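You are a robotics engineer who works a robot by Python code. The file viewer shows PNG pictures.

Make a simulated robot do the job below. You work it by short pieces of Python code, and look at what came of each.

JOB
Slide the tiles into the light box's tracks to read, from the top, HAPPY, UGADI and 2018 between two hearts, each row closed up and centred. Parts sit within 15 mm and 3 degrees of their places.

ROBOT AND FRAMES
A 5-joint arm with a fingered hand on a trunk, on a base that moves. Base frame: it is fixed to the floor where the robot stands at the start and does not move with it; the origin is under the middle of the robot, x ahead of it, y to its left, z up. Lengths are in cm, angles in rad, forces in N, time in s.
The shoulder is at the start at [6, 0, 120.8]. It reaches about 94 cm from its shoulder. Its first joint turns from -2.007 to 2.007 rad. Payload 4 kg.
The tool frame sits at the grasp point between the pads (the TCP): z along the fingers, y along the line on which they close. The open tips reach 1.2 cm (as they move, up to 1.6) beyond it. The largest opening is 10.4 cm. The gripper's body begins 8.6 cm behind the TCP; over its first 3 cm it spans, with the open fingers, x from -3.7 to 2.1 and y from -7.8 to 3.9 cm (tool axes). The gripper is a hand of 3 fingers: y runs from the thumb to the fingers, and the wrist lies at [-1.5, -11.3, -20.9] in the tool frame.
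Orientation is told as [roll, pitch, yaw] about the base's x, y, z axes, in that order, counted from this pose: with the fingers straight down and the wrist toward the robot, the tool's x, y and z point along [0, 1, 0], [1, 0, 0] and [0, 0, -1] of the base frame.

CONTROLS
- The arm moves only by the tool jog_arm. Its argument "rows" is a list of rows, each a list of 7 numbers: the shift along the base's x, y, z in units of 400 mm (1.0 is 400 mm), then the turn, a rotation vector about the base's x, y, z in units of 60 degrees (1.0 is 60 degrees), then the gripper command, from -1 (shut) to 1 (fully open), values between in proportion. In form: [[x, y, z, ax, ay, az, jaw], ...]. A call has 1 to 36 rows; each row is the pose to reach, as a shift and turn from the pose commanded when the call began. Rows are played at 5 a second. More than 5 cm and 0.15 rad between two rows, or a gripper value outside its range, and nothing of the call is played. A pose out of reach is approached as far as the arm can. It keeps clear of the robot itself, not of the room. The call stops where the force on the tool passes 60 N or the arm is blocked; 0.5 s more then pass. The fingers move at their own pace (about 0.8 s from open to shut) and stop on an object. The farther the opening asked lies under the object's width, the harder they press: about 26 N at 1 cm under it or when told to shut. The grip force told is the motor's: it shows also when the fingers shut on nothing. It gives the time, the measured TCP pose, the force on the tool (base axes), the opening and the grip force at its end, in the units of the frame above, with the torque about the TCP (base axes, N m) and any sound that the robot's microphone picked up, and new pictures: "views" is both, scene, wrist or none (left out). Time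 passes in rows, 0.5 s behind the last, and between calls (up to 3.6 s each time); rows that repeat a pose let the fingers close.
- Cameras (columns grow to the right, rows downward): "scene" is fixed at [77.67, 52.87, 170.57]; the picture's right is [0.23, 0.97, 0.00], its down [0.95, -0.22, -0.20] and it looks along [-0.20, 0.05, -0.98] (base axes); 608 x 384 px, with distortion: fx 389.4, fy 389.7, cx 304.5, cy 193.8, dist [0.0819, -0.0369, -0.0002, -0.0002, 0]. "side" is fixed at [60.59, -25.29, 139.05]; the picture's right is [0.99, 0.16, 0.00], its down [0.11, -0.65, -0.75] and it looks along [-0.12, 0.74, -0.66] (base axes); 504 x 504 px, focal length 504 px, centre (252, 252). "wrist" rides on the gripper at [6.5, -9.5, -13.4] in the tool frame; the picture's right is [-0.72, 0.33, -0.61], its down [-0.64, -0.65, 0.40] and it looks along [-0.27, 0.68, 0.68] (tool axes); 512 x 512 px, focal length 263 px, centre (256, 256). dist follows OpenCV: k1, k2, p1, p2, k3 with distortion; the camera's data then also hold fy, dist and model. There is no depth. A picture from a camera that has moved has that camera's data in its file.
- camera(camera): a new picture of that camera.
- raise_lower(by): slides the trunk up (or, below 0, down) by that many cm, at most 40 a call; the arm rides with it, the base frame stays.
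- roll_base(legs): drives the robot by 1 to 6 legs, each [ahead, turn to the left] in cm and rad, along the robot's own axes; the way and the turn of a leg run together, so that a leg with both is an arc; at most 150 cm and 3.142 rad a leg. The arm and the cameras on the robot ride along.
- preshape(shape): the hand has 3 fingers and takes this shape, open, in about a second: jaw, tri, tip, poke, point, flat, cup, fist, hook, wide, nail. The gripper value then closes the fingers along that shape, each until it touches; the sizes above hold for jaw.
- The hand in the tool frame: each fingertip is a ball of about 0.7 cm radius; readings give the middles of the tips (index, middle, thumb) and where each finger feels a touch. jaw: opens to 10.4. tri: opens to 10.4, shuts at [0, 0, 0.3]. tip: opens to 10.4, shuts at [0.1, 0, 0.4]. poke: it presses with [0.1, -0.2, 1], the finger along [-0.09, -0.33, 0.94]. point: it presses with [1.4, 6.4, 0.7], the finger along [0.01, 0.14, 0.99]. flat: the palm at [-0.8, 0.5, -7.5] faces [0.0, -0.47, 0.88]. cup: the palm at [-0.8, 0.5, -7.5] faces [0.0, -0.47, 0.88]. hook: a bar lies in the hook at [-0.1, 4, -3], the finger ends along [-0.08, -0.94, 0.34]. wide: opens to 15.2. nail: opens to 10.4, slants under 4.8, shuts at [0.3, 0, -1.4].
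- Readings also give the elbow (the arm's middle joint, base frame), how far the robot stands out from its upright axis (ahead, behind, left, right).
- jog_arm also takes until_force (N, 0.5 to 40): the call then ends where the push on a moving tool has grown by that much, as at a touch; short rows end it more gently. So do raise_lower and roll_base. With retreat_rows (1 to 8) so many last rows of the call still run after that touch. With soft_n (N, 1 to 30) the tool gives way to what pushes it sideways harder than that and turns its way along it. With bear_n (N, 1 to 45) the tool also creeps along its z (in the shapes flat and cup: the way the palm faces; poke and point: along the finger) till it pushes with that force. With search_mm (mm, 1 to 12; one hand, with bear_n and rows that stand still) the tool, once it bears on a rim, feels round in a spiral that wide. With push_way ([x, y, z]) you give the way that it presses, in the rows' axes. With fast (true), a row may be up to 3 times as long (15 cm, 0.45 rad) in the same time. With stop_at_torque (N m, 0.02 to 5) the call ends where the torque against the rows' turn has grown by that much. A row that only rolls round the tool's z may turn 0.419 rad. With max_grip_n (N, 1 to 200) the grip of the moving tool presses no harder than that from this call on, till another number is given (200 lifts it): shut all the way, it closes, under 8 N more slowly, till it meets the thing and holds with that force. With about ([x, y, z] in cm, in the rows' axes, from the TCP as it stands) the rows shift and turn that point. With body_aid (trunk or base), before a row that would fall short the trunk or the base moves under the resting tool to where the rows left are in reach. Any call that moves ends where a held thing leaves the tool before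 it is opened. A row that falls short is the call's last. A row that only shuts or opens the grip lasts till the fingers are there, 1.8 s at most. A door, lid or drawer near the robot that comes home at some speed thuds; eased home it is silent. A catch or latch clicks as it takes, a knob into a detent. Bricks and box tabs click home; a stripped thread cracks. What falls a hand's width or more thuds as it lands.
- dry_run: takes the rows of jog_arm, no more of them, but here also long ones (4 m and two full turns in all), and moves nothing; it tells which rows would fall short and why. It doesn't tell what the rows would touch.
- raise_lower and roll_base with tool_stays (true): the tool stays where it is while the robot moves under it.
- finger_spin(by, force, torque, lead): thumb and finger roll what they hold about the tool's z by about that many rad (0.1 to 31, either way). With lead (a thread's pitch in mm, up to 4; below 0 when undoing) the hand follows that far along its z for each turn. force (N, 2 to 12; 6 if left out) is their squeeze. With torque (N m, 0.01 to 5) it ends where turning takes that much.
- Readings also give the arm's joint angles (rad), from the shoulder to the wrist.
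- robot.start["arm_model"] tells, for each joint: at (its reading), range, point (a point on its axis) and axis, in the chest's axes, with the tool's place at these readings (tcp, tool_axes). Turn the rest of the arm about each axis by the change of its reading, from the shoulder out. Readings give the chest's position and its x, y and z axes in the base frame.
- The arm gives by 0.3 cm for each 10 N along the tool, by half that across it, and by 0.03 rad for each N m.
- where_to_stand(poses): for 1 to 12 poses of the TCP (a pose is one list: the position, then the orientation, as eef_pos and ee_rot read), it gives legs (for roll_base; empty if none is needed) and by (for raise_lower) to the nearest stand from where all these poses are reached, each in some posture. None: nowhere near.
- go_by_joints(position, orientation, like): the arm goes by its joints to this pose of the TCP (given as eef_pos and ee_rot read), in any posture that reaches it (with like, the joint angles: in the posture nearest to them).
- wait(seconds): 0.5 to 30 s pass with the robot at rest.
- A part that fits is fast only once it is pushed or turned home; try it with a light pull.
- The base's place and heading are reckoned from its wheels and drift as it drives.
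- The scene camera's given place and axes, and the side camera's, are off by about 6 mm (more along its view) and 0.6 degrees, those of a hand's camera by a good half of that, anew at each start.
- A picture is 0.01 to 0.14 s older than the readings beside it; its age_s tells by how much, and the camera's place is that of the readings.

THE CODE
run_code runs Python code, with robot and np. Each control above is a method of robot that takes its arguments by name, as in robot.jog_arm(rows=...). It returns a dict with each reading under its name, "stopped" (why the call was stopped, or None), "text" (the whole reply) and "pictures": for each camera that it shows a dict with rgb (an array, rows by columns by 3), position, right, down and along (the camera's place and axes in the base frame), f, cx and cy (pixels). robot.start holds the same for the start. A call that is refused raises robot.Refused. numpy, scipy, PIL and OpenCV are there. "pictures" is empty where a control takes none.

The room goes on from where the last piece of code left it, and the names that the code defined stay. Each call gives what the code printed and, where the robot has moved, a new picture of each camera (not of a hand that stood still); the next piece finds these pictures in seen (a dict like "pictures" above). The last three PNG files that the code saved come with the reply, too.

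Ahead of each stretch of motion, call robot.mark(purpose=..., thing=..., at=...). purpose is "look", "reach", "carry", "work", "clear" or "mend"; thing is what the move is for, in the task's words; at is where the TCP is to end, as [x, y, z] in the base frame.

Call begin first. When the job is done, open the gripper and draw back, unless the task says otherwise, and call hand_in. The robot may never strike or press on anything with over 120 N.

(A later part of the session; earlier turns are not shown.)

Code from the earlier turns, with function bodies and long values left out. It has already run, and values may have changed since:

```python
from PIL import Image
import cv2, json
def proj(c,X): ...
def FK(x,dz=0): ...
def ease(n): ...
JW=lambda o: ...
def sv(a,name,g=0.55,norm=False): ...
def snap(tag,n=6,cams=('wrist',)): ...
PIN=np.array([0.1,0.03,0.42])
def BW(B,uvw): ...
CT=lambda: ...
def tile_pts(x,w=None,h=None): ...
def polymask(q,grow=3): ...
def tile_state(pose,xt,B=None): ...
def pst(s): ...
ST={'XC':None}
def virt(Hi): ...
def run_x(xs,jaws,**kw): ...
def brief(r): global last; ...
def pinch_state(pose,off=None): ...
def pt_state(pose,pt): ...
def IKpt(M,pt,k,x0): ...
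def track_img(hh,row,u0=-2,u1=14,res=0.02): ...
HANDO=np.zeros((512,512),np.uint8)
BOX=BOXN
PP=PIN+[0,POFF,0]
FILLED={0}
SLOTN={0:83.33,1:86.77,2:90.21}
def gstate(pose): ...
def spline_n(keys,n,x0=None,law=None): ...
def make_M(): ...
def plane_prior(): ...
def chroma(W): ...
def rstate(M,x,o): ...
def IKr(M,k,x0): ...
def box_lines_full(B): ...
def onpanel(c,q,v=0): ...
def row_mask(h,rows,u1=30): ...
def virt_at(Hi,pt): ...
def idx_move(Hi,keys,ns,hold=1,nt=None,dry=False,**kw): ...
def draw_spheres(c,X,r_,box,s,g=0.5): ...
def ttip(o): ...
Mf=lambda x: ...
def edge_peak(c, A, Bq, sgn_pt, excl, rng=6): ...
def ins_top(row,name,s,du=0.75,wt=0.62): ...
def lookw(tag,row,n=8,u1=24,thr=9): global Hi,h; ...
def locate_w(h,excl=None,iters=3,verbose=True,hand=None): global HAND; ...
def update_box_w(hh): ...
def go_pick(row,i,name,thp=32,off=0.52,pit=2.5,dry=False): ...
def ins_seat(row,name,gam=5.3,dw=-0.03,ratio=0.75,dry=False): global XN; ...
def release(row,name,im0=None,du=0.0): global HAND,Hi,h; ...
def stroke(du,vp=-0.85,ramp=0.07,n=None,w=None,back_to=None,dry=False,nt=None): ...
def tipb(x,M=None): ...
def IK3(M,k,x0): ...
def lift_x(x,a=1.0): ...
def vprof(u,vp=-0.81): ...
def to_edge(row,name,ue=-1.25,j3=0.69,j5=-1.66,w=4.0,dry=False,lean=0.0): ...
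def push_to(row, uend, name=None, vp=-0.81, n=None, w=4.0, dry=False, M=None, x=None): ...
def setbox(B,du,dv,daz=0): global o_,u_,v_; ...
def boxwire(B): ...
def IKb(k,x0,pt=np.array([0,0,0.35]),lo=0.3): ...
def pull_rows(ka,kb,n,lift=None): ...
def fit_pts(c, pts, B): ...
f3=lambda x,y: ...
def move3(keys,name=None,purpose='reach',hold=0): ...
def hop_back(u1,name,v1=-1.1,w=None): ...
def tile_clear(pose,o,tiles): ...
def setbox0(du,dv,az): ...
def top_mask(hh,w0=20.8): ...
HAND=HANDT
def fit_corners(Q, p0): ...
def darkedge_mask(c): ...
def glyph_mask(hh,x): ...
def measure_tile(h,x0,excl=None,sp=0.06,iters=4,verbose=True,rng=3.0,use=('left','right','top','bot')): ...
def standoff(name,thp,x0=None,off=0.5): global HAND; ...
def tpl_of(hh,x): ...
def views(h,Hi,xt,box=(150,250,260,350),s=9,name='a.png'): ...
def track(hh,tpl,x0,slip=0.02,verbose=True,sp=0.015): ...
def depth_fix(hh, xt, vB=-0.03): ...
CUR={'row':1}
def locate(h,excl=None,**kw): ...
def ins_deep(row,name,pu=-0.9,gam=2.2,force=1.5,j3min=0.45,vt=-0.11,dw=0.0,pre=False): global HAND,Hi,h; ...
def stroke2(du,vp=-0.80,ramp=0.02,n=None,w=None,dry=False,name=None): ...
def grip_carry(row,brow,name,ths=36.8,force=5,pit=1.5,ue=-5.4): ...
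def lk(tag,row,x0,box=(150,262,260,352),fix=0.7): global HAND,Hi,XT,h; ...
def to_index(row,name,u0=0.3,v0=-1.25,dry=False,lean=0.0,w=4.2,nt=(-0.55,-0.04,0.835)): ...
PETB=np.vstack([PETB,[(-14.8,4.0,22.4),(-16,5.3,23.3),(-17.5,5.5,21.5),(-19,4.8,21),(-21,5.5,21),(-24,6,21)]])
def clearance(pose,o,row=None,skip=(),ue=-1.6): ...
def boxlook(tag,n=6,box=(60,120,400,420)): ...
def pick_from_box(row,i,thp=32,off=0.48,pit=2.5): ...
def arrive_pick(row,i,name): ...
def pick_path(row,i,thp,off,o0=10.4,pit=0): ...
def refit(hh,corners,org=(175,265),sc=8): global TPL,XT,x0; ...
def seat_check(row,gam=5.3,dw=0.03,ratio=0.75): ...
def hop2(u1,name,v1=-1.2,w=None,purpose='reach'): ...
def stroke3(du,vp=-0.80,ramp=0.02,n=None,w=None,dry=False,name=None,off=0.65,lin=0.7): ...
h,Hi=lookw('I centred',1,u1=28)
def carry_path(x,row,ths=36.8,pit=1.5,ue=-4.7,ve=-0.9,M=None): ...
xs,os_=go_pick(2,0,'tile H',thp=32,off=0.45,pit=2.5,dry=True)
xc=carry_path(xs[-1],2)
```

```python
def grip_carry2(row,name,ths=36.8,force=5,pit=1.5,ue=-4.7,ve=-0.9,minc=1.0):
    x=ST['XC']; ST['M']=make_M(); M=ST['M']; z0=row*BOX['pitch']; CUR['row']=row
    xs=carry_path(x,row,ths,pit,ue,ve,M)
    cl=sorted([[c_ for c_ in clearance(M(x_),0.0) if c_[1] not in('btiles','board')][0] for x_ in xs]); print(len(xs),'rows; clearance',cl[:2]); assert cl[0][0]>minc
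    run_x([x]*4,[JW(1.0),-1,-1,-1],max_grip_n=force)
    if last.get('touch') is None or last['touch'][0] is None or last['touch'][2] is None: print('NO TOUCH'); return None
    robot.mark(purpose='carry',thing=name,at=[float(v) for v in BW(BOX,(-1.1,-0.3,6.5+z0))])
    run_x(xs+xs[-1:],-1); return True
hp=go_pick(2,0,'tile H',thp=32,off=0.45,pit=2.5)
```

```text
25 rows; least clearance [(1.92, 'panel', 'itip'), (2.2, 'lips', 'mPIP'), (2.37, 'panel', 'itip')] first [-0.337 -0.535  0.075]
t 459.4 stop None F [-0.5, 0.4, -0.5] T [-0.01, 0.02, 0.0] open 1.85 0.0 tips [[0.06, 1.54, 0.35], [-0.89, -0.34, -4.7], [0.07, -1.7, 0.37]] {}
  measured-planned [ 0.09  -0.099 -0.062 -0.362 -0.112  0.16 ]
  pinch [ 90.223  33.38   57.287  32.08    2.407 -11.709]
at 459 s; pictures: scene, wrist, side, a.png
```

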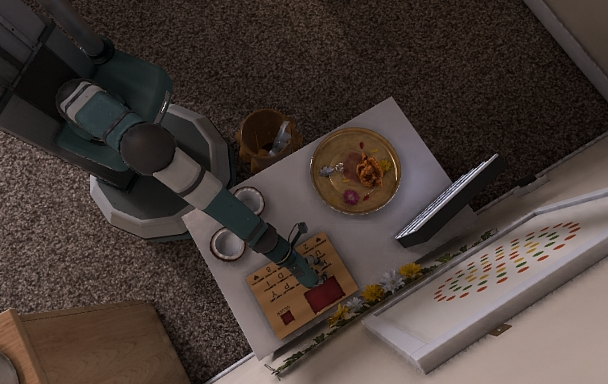

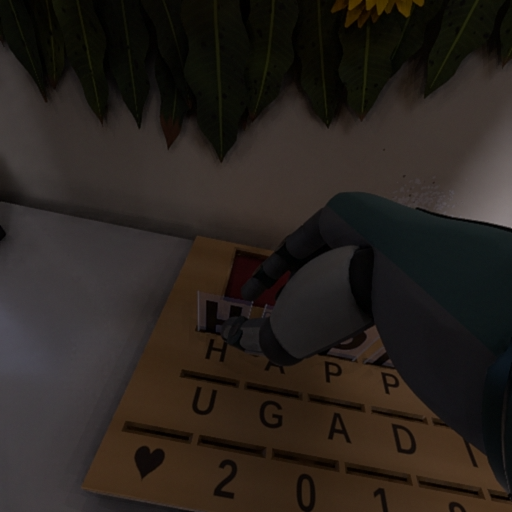

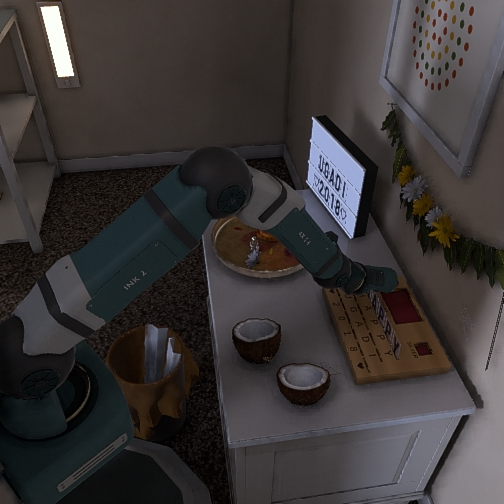

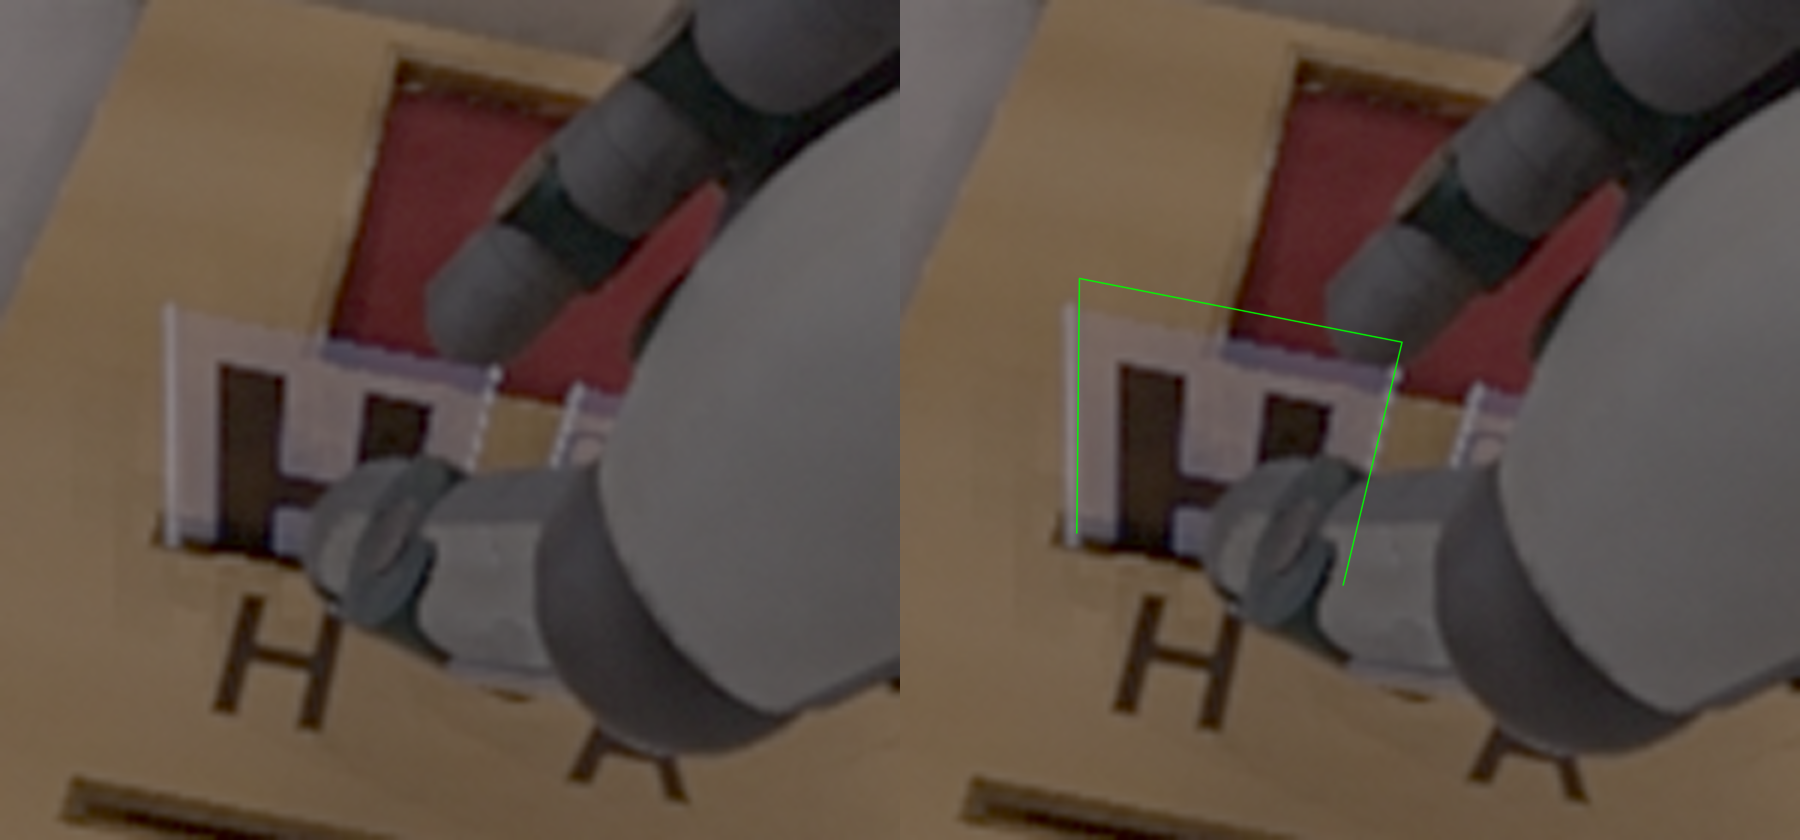

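```python
if grip_carry2(2,'tile H'):
    hs,Hi,XT,TPL=standoff('H',32,off=0.42,x0=np.array([.2,-.05,np.radians(22.6-32),0.42,1.2,plane_prior()]))
```

```text
17 rows; clearance [(1.65, 'flower', 'mPIP'), (1.69, 'flower', 'mPIP')]
t 461.5 stop None F [-0.2, 0.5, 0.7] T [0.01, -0.02, -0.06] open 0.04 4.7 tips [[0.16, 0.49, 0.45], [-0.81, -0.34, -5.15], [0.03, -0.75, 0.17]] {'mean force': [0.15, -0.12, 0.1], 'touch': [[0.15, 0.0, 0.33], None, [0.11, -0.13, 0.31]]}
t 465.2 stop None F [-0.9, 0.2, 0.6] T [-0.02, -0.02, -0.01] open 0.05 5.3 tips [[0.16, 0.49, 0.45], [-0.95, -0.23, -5.68], [0.03, -0.75, 0.17]] {'touch': [[0.12, -0.01, 0.3], None, [0.08, -0.12, 0.3]]}
locate: rms 6.3 pinch in box [-4.592 -1.087 20.988] img-fused [ 0.018 -0.067  0.036] rot [ 0.04  -0.019 -0.212]
  measured-planned [ 0.153 -0.04  -0.143 -0.273 -0.145 -0.023]
box now: shift [-0.035  1.433] az 28.41
tile: ypr [ 9.704 -3.923 -9.088] grip [0.469 1.344 0.01 ] prior 0.012 chi2 1.4 sd [0.473 0.214] 0.05 edge sd {'left': 0.08, 'right': 0.42, 'top': 0.1, 'bot': 0.2}
pinch [ -4.545  -0.97   20.803  36.962   1.448 -14.38 ]
  T [-1.724 -0.773 22.394]  B [-1.158 -0.729 15.779]  BR [-4.56 -0.97 15.49]  TR [-5.12 -1.01 22.1 ]  P [-4.543 -0.97  20.803]  gamma 4.91  yaw -4.0  pitch 0.03
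at 465 s; pictures: scene, wrist, side, a.png
```

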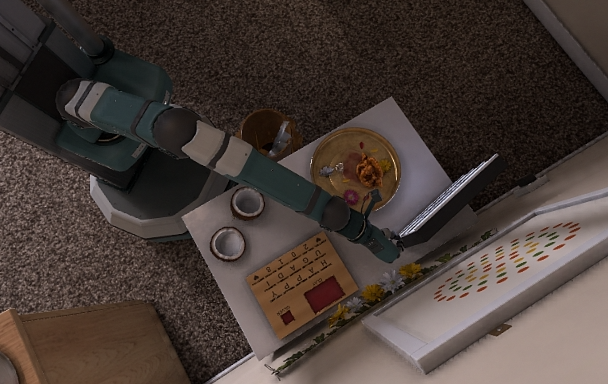

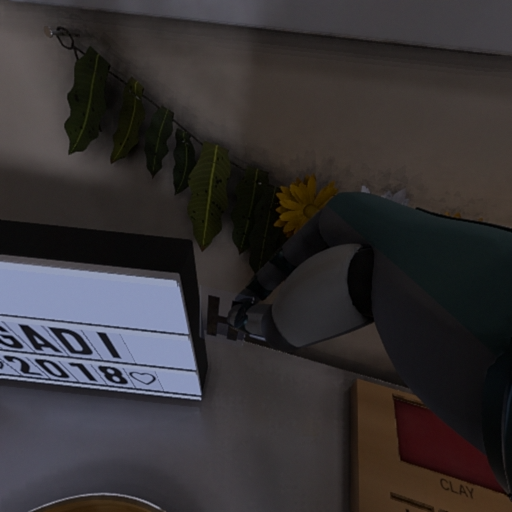

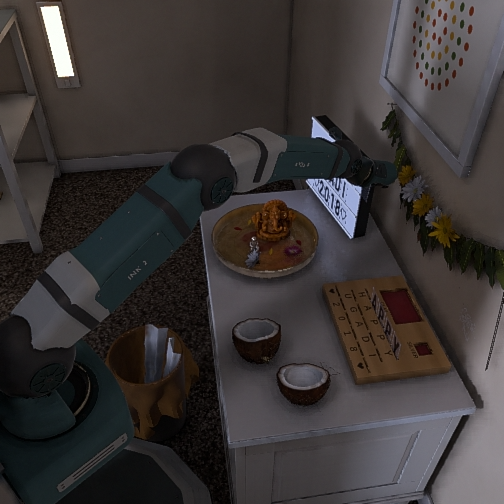

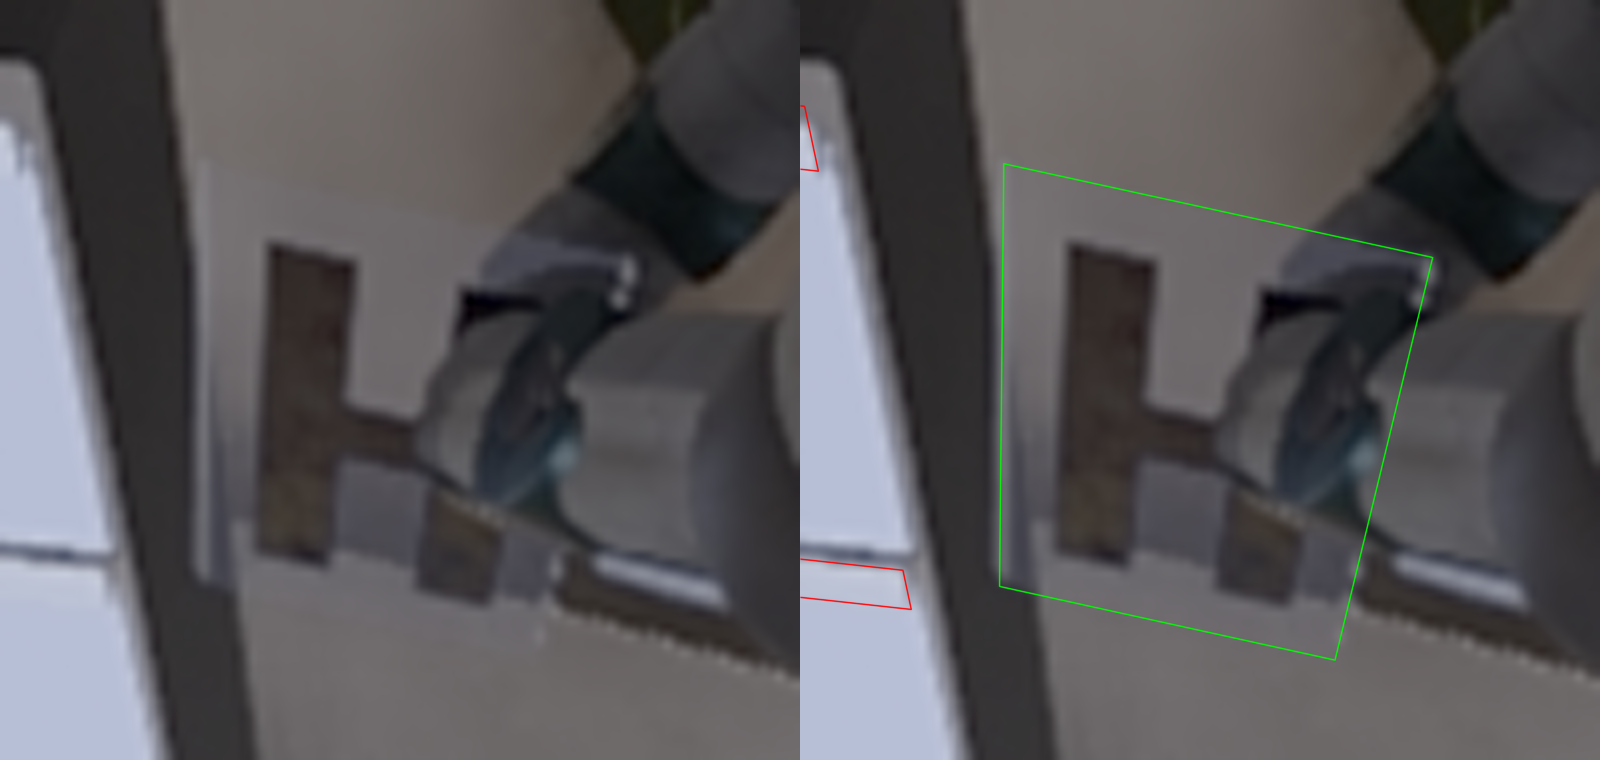

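```python
def enh(hh,box=(175,265,275,360),sc=8):
    W=hh['w']['rgb']; x0_,y0_,x1_,y1_=box; c=W[y0_:y1_,x0_:x1_]; Cc=chroma(W)[y0_:y1_,x0_:x1_]
    g=c.mean(2); a=np.clip((g-np.percentile(g,35))/(np.percentile(g,88)-np.percentile(g,35)),0,1)*255
    Cc=Cc if Cc.ndim==2 else Cc.mean(2); b=np.clip((Cc-np.percentile(Cc,3))/(np.percentile(Cc,92)-np.percentile(Cc,3)),0,1)*255
    out=[]
    Q=(proj(CT(),tile_pts(XT)[0])-np.array([x0_,y0_])+0.5)*sc
    for im in (a,b):
        im=cv2.resize(im.astype(np.uint8),None,fx=sc,fy=sc,interpolation=cv2.INTER_CUBIC); im=np.dstack([im]*3).copy()
        for q in Q: cv2.circle(im,(int(q[0]),int(q[1])),3,(255,0,0),-1)
        out.append(im)
    Image.fromarray(np.hstack(out)).save('c.png')
enh(hs)
print(hs['E'])
```

```text
{'left': ([array([200.35 , 297.737]), array([200.064, 326.559])], np.float64(0.08096287851791727), array([-14.778,  35.888])), 'right': ([array([244.479, 336.274]), array([242.906, 343.912])], np.float64(0.41934262743517925), array([ 4.224, 18.142])), 'top': ([array([209.433, 287.375]), array([227.528, 291.434])], np.float64(0.10139494218773906), array([1.535])), 'bot': ([array([210.54 , 340.759]), array([231.732, 345.163])], np.float64(0.1986068595011843), array([-6.661]))}
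at 465 s; pictures: c.png
```

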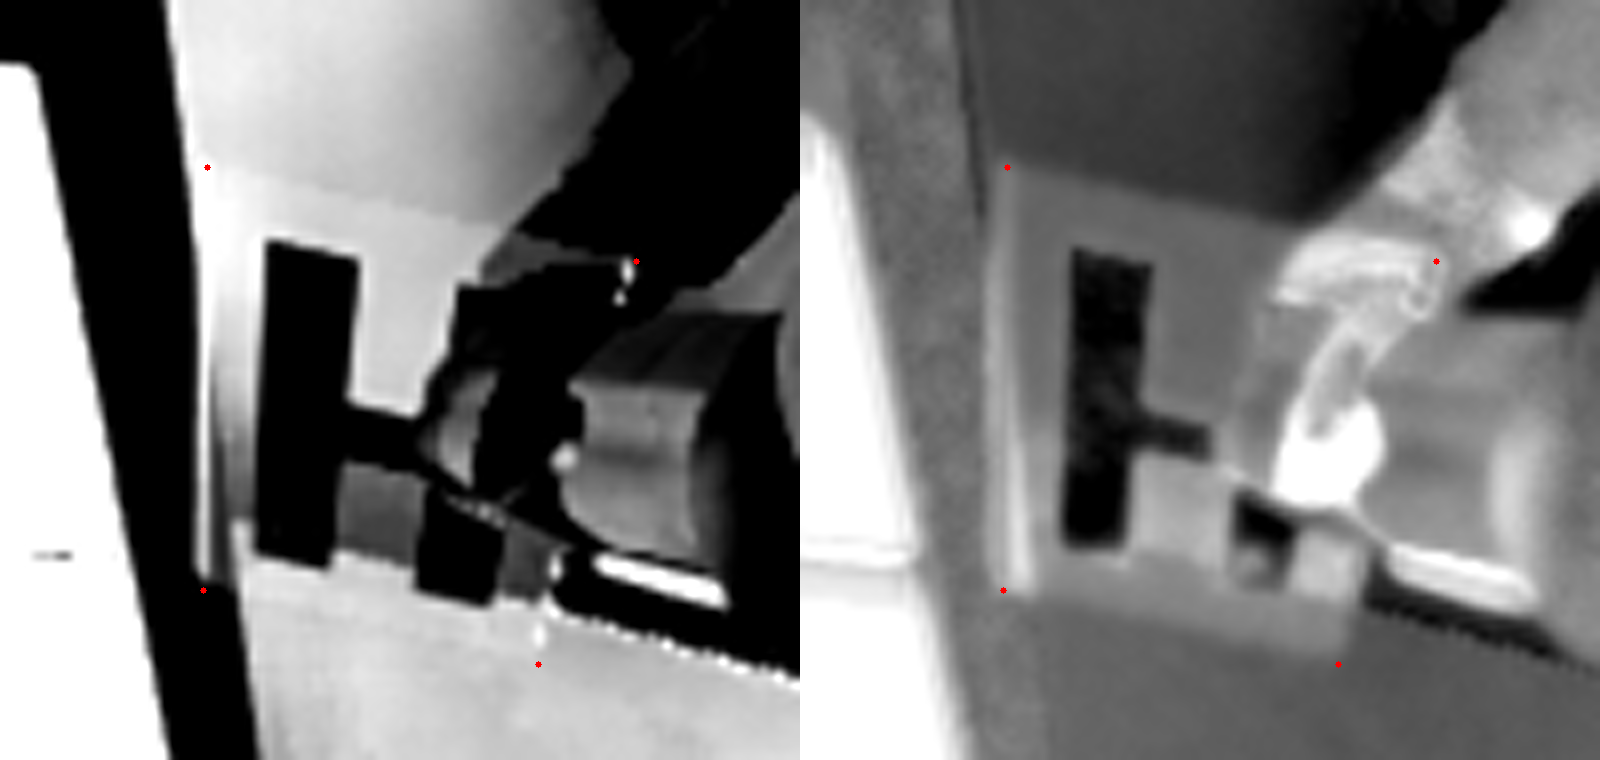

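```python
Q=np.array([(207,166),(203,583),(541,657),(635,261)],float)/8+np.array([175,265])-0.5; x0=XT.copy()
xi,r=fit_corners(Q,plane_prior()); print(np.degrees(xi[:3]),xi[3:],r); XT=xi; hs['xt']=xi; TPL=tpl_of(hs,XT); pst(tile_state(Hi,XT))
seat_check(2); ins_seat(2,'H',dw=0.03,dry=True)
```

```text
[ 9.72  -3.276 -9.07 ] [0.46  1.372 0.011] [-0.215  0.052  0.471  0.008 -0.504  0.039  0.243 -0.099 -0.03 ]
  T [-1.717 -0.783 22.423]  B [-1.154 -0.665 15.808]  BR [-4.55 -0.91 15.51]  TR [-5.12 -1.03 22.13]  P [-4.543 -0.969 20.803]  gamma 4.92  yaw -4.08  pitch 0.67
[0.025 1.051 0.923 0.241 0.873] yaw -3.0033177611211843 pn 2.252262289630016 [ -3.167  -0.273  19.929  37.564   2.649 -13.434] [(2.28, 'flower', 'mPIP'), (2.41, 'panel', 'ttip'), (2.57, 'leaves', 'mPIP'), (2.71, 'lips', 'ttip')]
natural yaw -3.0 pitch 2.3, press to B.v 0.29 hand [ 37.564   2.649 -13.434] j3 0.9231584317747111
  T [-1.098 -0.619 22.058]  B [-0.5  -0.36 15.45]  BR [-3.9  -0.57 15.13]  TR [-4.5  -0.82 21.74]  P [-3.917 -0.744 20.42 ]  gamma 5.3  yaw -3.44  pitch 1.92
[0.032 1.019 0.969 0.228 0.873] [14.563 37.795  2.73 ]
  T [-0.4   -0.509 21.988]  B [ 0.2  -0.25 15.38]  BR [-3.2  -0.43 15.06]  TR [-3.8  -0.69 21.67]  P [-3.22  -0.612 20.349]  gamma 5.3  yaw -3.02  pitch 1.95
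[0.025 1.038 0.936 0.242 0.873] [14.977 37.801  2.769]
  T [-0.3    0.026 21.958]  B [ 0.3    0.286 15.35 ]  BR [-3.1   0.1  15.03]  TR [-3.7  -0.16 21.64]  P [-3.119 -0.081 20.319]  gamma 5.3  yaw -3.11  pitch 1.95
[0.027 1.061 0.893 0.262 0.873] [14.888 37.8    2.76 ]
  T [-0.27   0.026 21.618]  B [ 0.33   0.286 15.01 ]  BR [-3.07  0.1  14.69]  TR [-3.67 -0.16 21.3 ]  P [-3.089 -0.08  19.979]  gamma 5.3  yaw -3.09  pitch 1.95
[0.027 1.066 0.893 0.257 0.873] [14.906 37.8    2.762]
every row is in reach
fingertips at the last pose, as now bent (base frame): [[73.2, 81.3, 70.9], [73.5, 76.7, 75.1], [72.1, 80.8, 71.0]]
at 465 s; pictures: scene, wrist, side
```

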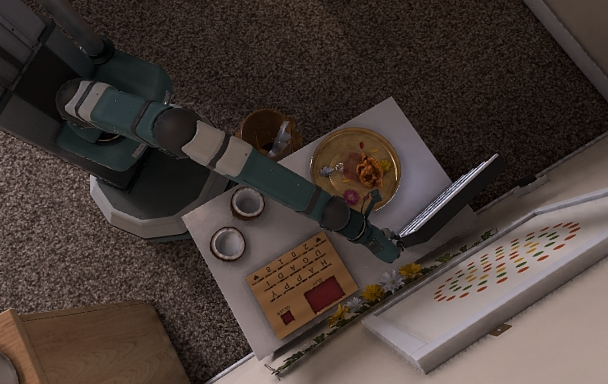

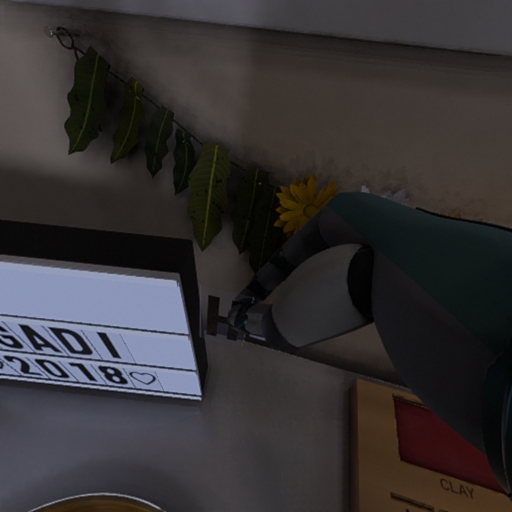

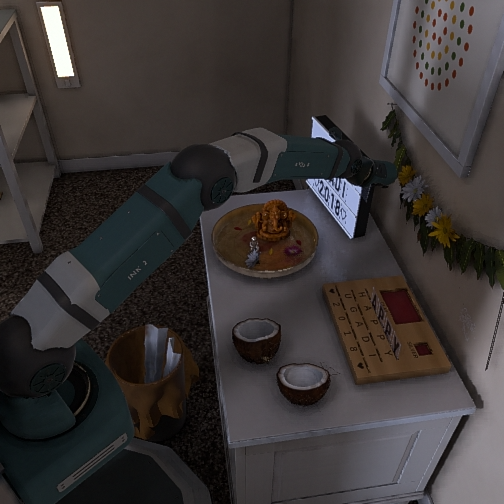

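```python
s=ins_seat(2,'H',dw=0.0)
```

```text
natural yaw -3.0 pitch 2.3, press to B.v 0.29 hand [ 37.564   2.649 -13.434] j3 0.9231584317747111
t 467.5 stop None F [-0.8, 0.1, 0.2] T [-0.01, 0.02, 0.0] open 0.05 5.1 tips [[0.16, 0.49, 0.45], [-0.95, -0.23, -5.68], [0.03, -0.75, 0.17]] {'touch': [[0.05, -0.02, 0.33], None, [0.1, -0.06, 0.22]]}
planned:
  T [-0.27   0.026 21.588]  B [ 0.33   0.286 14.98 ]  BR [-3.07  0.1  14.66]  TR [-3.67 -0.16 21.27]  P [-3.089 -0.08  19.949]  gamma 5.3  yaw -3.09  pitch 1.95
locate: rms 5.3 pinch in box [-3.126 -0.209 20.208] img-fused [ 0.018 -0.21   0.034] rot [ 0.047 -0.067  0.02 ]
track: ypr [10.658 -5.84  -9.024] grip [0.445 1.374 0.01 ] n 93 / 119 rms px 0.25 [('left', 1, [-0.3, -0.5]), ('left', 5, [0.9, 0.6]), ('right', 0, [-0.1, -0.1]), ('top', 0, [0.2, 0.4]), ('top', 5, [-0.2, 0.2]), ('bot', 0, [0.1, 0.2]), ('bot', 5, [0.2, 0.3])]
  deflection 0.29, ray shift for flush -0.09
  T [-0.262 -0.042  7.396]  B [ 0.343 -0.017  0.784]  P [-3.098 -0.12   5.756]  gamma 5.24  yaw -1.61  pitch 0.07
  natural:
  T [-0.278 -0.03   7.394]  B [0.32  0.271 0.788]  P [-3.099 -0.119  5.756]  gamma 5.3  yaw -2.94  pitch 2.32
  wb0 0.752 natural 0.758 F [ 0.469 -0.656  0.2  ] hand [ 37.626   3.009 -13.406]
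at 468 s; pictures: scene, wrist, side, a.png
```

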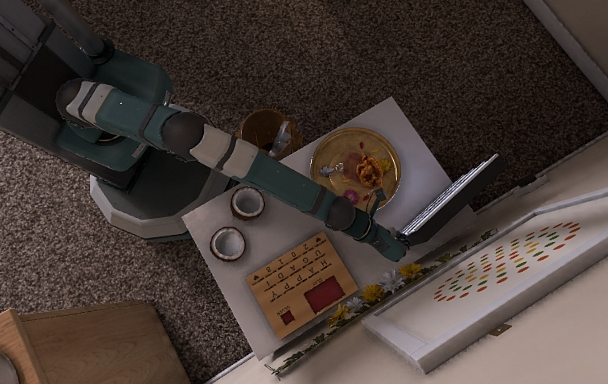

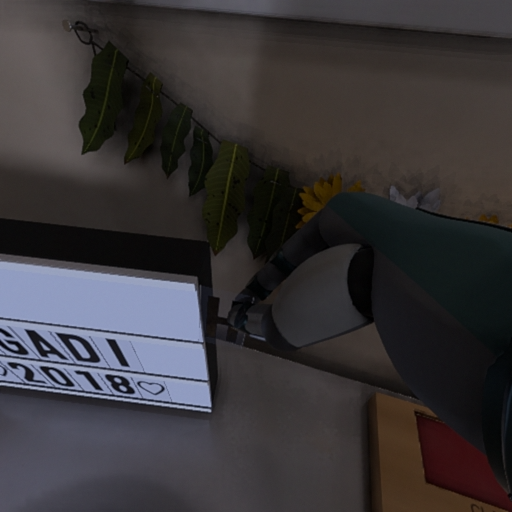

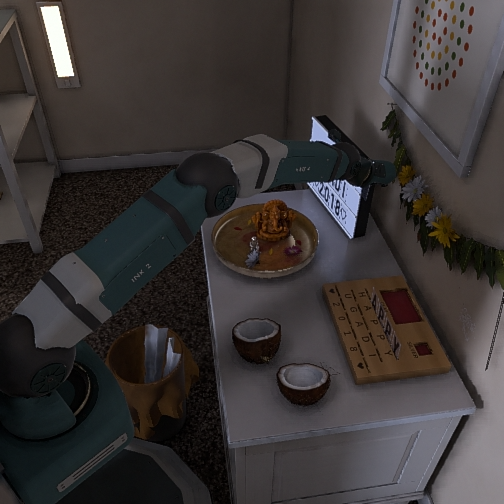

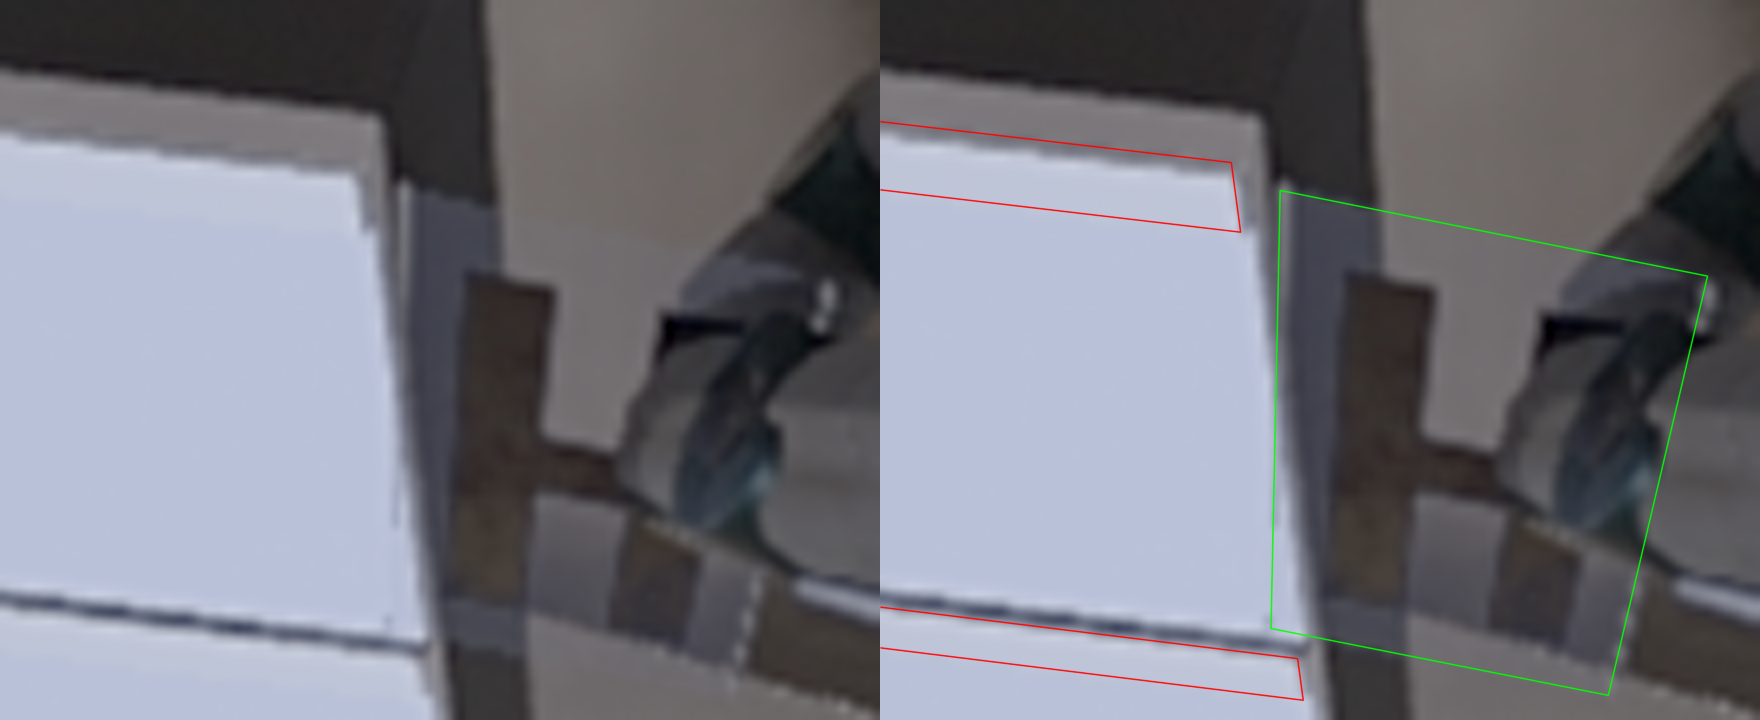

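```python
s=ins_top(2,'H',s,wt=0.63)
```

```text
t 468.9 stop None F [-0.3, -0.6, -0.3] T [0.01, -0.05, 0.02] open 0.05 5.6 tips [[0.16, 0.49, 0.45], [-0.95, -0.23, -5.68], [0.12, -0.76, 0.18]] {'touch': [[0.08, 0.0, 0.3], None, [0.22, -0.07, 0.2]]}
planned P: [ -2.348  -0.119  19.995  37.626   3.009 -12.942]
locate: rms 6.6 pinch in box [-2.284 -0.269 20.082] img-fused [ 0.033 -0.129  0.037] rot [ 0.04  -0.051 -0.09 ]
track: ypr [ 8.047 -4.587 -9.02 ] grip [0.448 1.366 0.007] n 85 / 119 rms px 0.21 [('left', 1, [0.2, 0.3]), ('right', 0, [0.1, 0.2]), ('top', 0, [-0.0, -0.1]), ('top', 5, [0.2, 0.2]), ('bot', 0, [0.4, 0.5]), ('bot', 5, [0.9, 0.9])]
  deflection 0.07, ray shift for flush -0.32
  T [0.571 0.04  7.215]  B [1.195 0.125 0.605]  P [-2.252 -0.151  5.574]  gamma 5.43  yaw -4.03  pitch 0.35
  natural:
  T [ 0.571 -0.068  7.21 ]  B [1.164 0.195 0.601]  P [-2.252 -0.148  5.575]  gamma 5.23  yaw -2.59  pitch 2.03
  wb0 0.491 natural 0.495 F [-0.385 -0.549 -0.3  ] hand [ 37.511   2.737 -13.025]
at 469 s; pictures: scene, wrist, side, a.png
```

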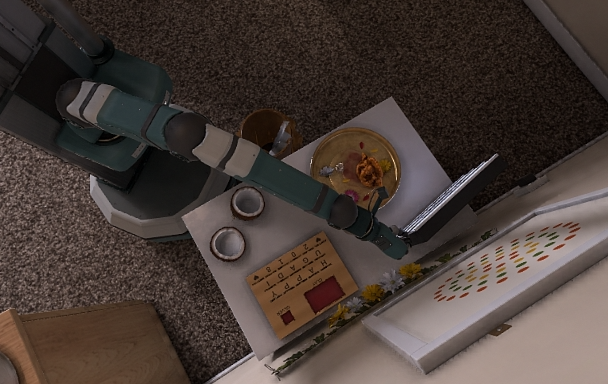

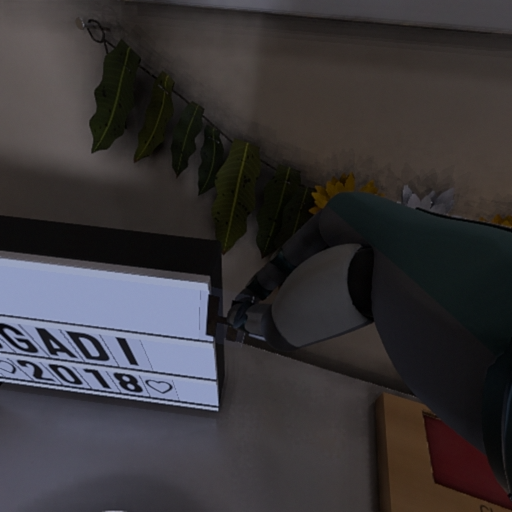

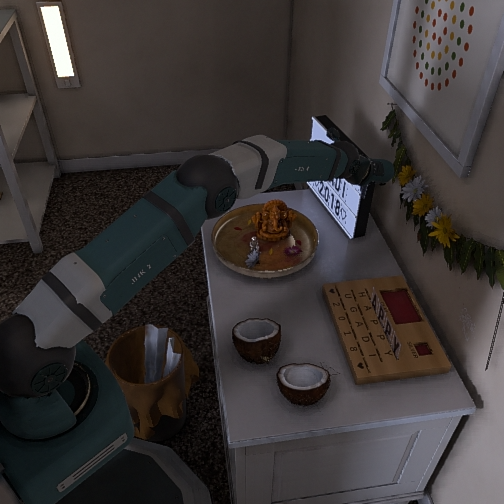

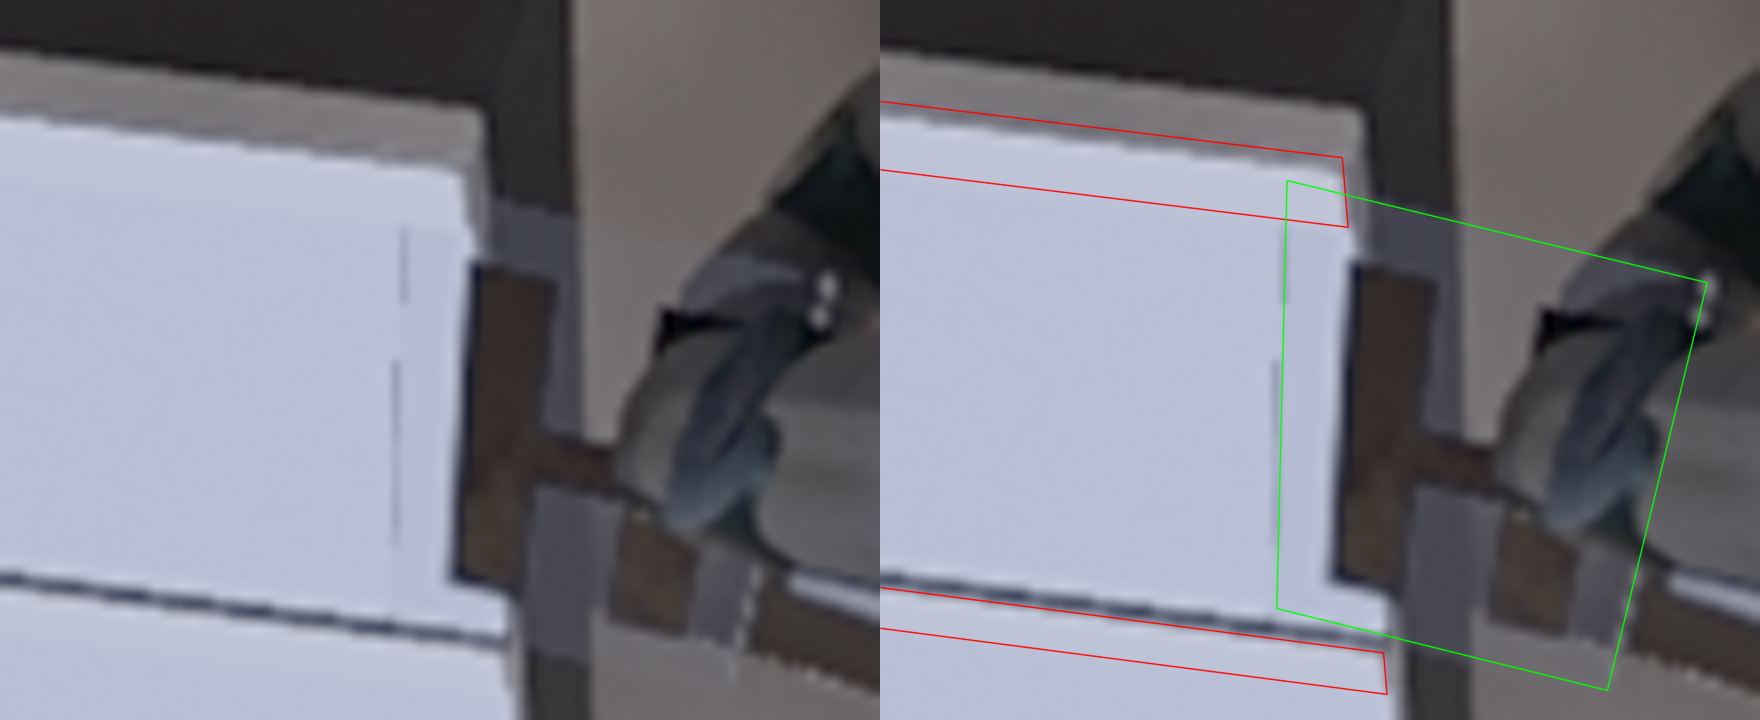

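```python
p_,R_,t_=depth_fix(h,XT); Hi=(Hi[0]+0.55*(p_-Hi[0]),R_); pst(tile_state(Hi,XT))
im0=ins_deep(2,'H',pu=-0.84,gam=1.0,vt=-0.14,dw=-0.04)
```

```text
T [ 0.537 -0.045 21.685]  B [ 1.16   0.04  15.075]  BR [-2.24 -0.2  14.75]  TR [-2.86 -0.29 21.36]  P [-2.286 -0.236 20.044]  gamma 5.43  yaw -4.03  pitch 0.35
pitch 2.7371011279926285 -> 2.7371011279926285 raise -0.0034659472254290336
t 470.4 stop None F [-0.3, -0.6, 1.7] T [-0.01, 0.01, 0.02] open 0.0 1.0 tips [[0.08, 0.64, 0.54], [-0.86, -0.37, -5.06], [0.13, -0.79, 0.32]] {'touch': [[0.1, 0.03, 0.45], None, [0.12, -0.07, 0.43]]}
planned P: [-0.84  -0.14  20.215 33.279  2.737 -9.202]
locate: rms 6.0 pinch in box [-1.019 -0.148 20.231] img-fused [ 0.045 -0.175  0.028] rot [ 0.047 -0.083 -0.026]
P [-1.004 -0.03   5.72  33.44   2.873 -9.272] index [-1.053  0.574 19.959] F [-0.385 -0.549  1.7  ]
at 470 s; pictures: scene, wrist, side, b.png
```

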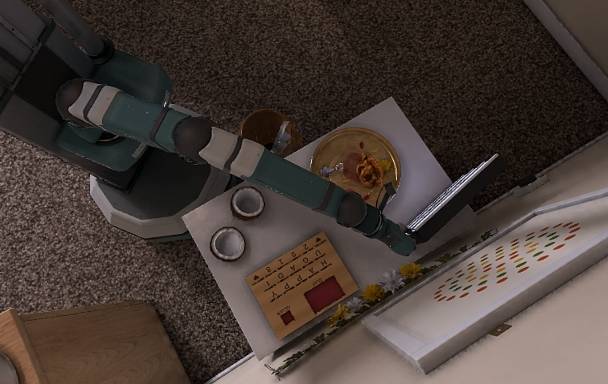

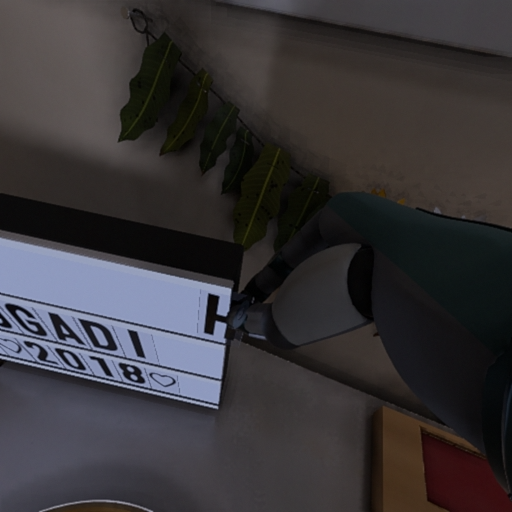

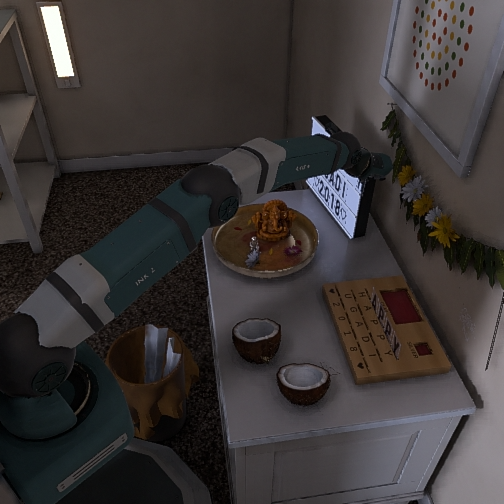

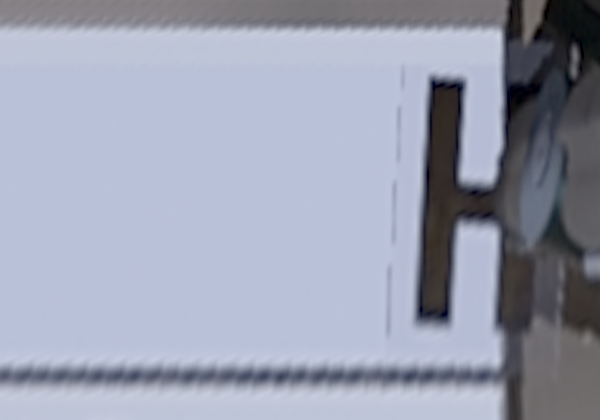

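```python
def release2(row,name,im0=None,dw=0.1,du=0.0):
    global h,Hi,HAND
    M=virt(Hi); k=pt_state(M(ST['XC']),PIN)[:5]; x=IKpt(M,PIN,k+[du,0,dw,0,0],ST['XC']); xs=[x,x,x]; jw=[-1,-1,JW(0.8)]
    robot.mark(purpose='clear',thing=name,at=[float(v) for v in FK(xs[-1])[0]])
    run_x(xs,jw)
    HAND=HANDO; h=snap(name+' released',8); Hi=locate(h,row_mask(h,FILLED|{row})|polymask(proj(CT(),tile_pts(XT)[0]),5)); print(pinch_state(Hi,0))
    im=track_img(h,row,-2,10); sv(np.hstack([im0,im]) if im0 is not None else im,'b.png')
release2(2,'tile H',im0,dw=0.1)
```

```text
t 471.9 stop None F [0.2, 0.3, 0.1] T [-0.01, 0.01, 0.01] open 0.76 0.0 tips [[0.08, 1.09, 0.39], [-0.92, -0.39, -4.79], [0.12, -1.28, 0.28]] {'mean force': [-0.12, -0.19, 0.09]}
locate: rms 6.8 pinch in box [-0.783 -0.064 20.334] img-fused [ 0.09  -0.111  0.034] rot [ 0.044 -0.07  -0.094]
[-0.769  0.042 20.142 33.445  2.9   -9.279]
at 472 s; pictures: scene, wrist, side, b.png
```

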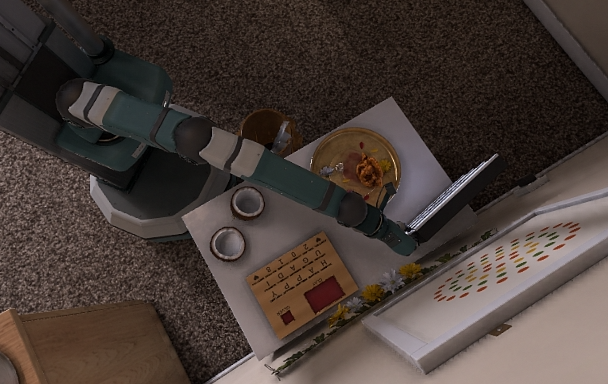

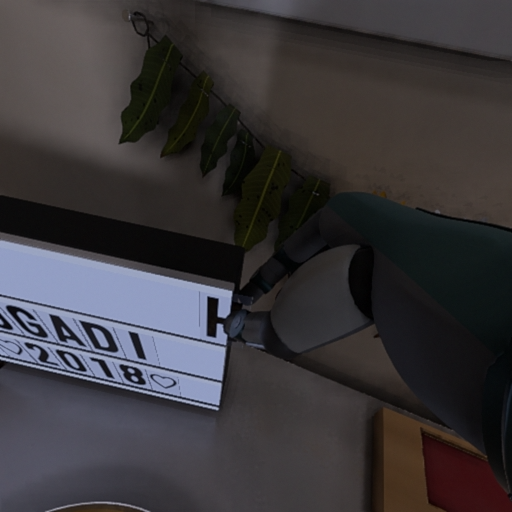

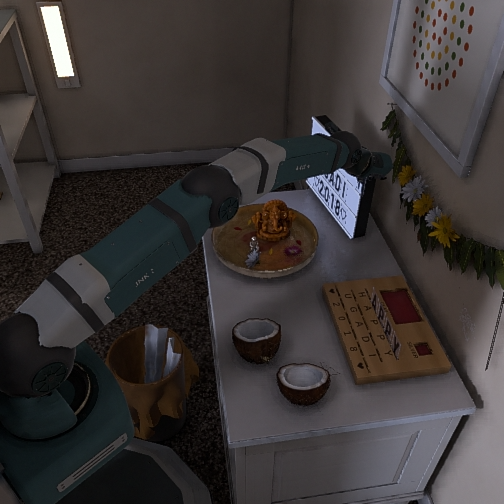

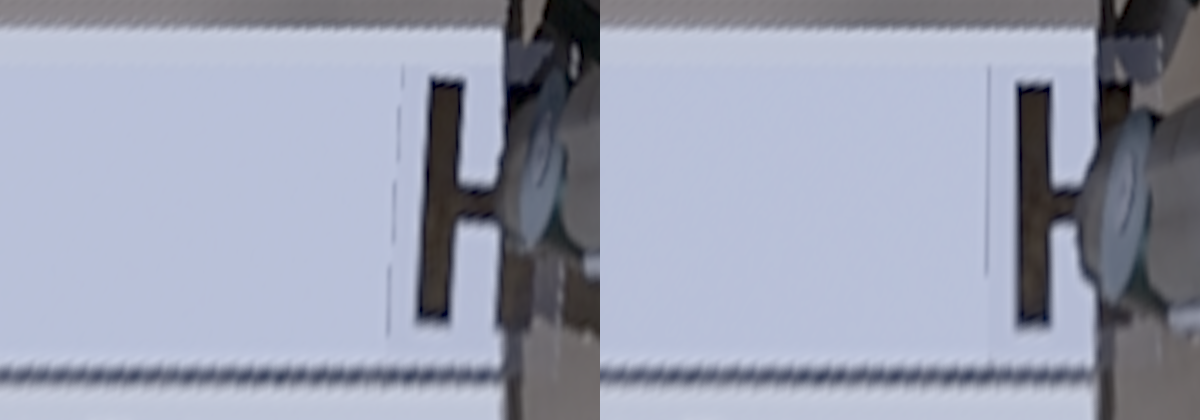

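```python
FILLED={0,1,2}
xs,os_=to_index(2,'tile H',u0=0.2,v0=-1.25,lean=0,dry=True,w=3.6)
M=virt(Hi)
for x,o in zip(xs,os_): print(x,round(o,1),rstate(M,x,o)[:3],[c for c in clearance(M(x),o) if c[1] not in ('lips',)][:3])
```

```text
21 rows [0.44, 0.79, 0.91, 0.96, 0.93, 0.94, 1.04, 1.2, 1.33, 1.34, 1.26, 1.17, 1.1, 1.09, 1.1, 1.06, 0.88, 0.63, 0.42, 0.31, 0.27] other (2.33, 'flower', 'mPIP') end [-0.05   1.041  0.871  0.411 -1.668]
[0.008 1.119 0.747 0.393 0.77 ] 1.8 [-1.784  1.129 20.504] [(0.93, 'panel', 'itip'), (2.33, 'flower', 'mPIP'), (2.42, 'leaves', 'mPIP')]
[0.011 1.074 0.816 0.37  0.663] 2.9 [-2.551  1.018 20.94 ] [(1.7, 'panel', 'itip'), (2.41, 'flower', 'mPIP'), (2.86, 'leaves', 'mPIP')]
[0.01  1.042 0.862 0.359 0.524] 3.4 [-2.943  0.624 21.206] [(2.09, 'panel', 'itip'), (2.83, 'flower', 'mPIP'), (3.35, 'leaves', 'mPIP')]
[0.007 1.018 0.898 0.35  0.387] 4.0 [-3.099  0.223 21.319] [(2.25, 'panel', 'itip'), (3.37, 'flower', 'mPIP'), (3.87, 'leaves', 'mPIP')]
[0.002 0.997 0.932 0.339 0.25 ] 4.5 [-3.085 -0.186 21.3  ] [(2.24, 'panel', 'itip'), (4.01, 'flower', 'mPIP'), (4.48, 'leaves', 'mPIP')]
[-0.003  0.976  0.968  0.327  0.114] 5.1 [-3.039 -0.654 21.242] [(2.24, 'panel', 'itip'), (4.69, 'flower', 'mPIP'), (5.15, 'leaves', 'mPIP')]
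[-0.008  0.957  1.002  0.316 -0.022] 5.6 [-2.969 -1.12  21.154] [(2.29, 'panel', 'itip'), (5.36, 'flower', 'mPIP'), (5.81, 'leaves', 'mPIP')]
[-0.012  0.941  1.031  0.307 -0.159] 6.1 [-2.88  -1.526 21.042] [(2.37, 'panel', 'itip'), (5.95, 'flower', 'mPIP'), (6.41, 'leaves', 'mPIP')]
[-0.016  0.93   1.051  0.302 -0.296] 6.7 [-2.775 -1.811 20.912] [(2.43, 'panel', 'itip'), (6.43, 'flower', 'mPIP'), (6.88, 'leaves', 'mPIP')]
[-0.018  0.925  1.059  0.302 -0.434] 7.2 [-2.651 -1.922 20.761] [(2.38, 'panel', 'itip'), (6.74, 'flower', 'mPIP'), (7.18, 'leaves', 'mPIP')]
[-0.02   0.925  1.063  0.302 -0.572] 7.8 [-2.432 -1.978 20.498] [(2.24, 'panel', 'itip'), (7.01, 'flower', 'mPIP'), (7.36, 'leaves', 'itip')]
[-0.023  0.927  1.064  0.304 -0.709] 8.4 [-2.123 -2.026 20.136] [(2.04, 'panel', 'itip'), (7.26, 'flower', 'mPIP'), (7.47, 'leaves', 'itip')]
[-0.026  0.933  1.059  0.308 -0.847] 9.0 [-1.761 -2.062 19.723] [(1.82, 'panel', 'itip'), (7.51, 'flower', 'mPIP'), (7.57, 'leaves', 'itip')]
[-0.03   0.941  1.048  0.315 -0.984] 9.6 [-1.383 -2.087 19.309] [(1.62, 'panel', 'itip'), (7.49, 'flower', 'ttip'), (7.66, 'leaves', 'itip')]
[-0.034  0.952  1.032  0.325 -1.121] 9.9 [-1.027 -2.099 18.941] [(1.45, 'panel', 'itip'), (6.54, 'flower', 'ttip'), (7.74, 'leaves', 'itip')]
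[-0.038  0.966  1.006  0.34  -1.257] 10.1 [-0.714 -2.065 18.651] [(1.31, 'panel', 'itip'), (5.51, 'flower', 'ttip'), (7.76, 'leaves', 'itip')]
[-0.042  0.988  0.967  0.361 -1.394] 10.3 [-0.408 -1.879 18.387] [(1.06, 'panel', 'itip'), (4.47, 'flower', 'ttip'), (6.74, 'leaves', 'ttip')]
[-0.046  1.01   0.927  0.382 -1.514] 10.3 [-0.142 -1.627 18.173] [(0.78, 'panel', 'itip'), (3.75, 'flower', 'ttip'), (5.82, 'leaves', 'ttip')]
[-0.048  1.027  0.896  0.398 -1.599] 10.4 [ 0.048 -1.42  18.029] [(0.57, 'panel', 'itip'), (3.41, 'flower', 'ttip'), (5.19, 'leaves', 'ttip')]
[-0.049  1.037  0.877  0.408 -1.65 ] 10.4 [ 0.162 -1.292 17.947] [(0.44, 'panel', 'itip'), (3.15, 'flower', 'ttip'), (4.83, 'leaves', 'ttip')]
[-0.05   1.041  0.871  0.411 -1.668] 10.4 [ 0.2  -1.25 17.92] [(0.4, 'panel', 'itip'), (3.08, 'flower', 'ttip'), (4.71, 'leaves', 'ttip')]
at 472 s; pictures: none, as the robot has not moved
```

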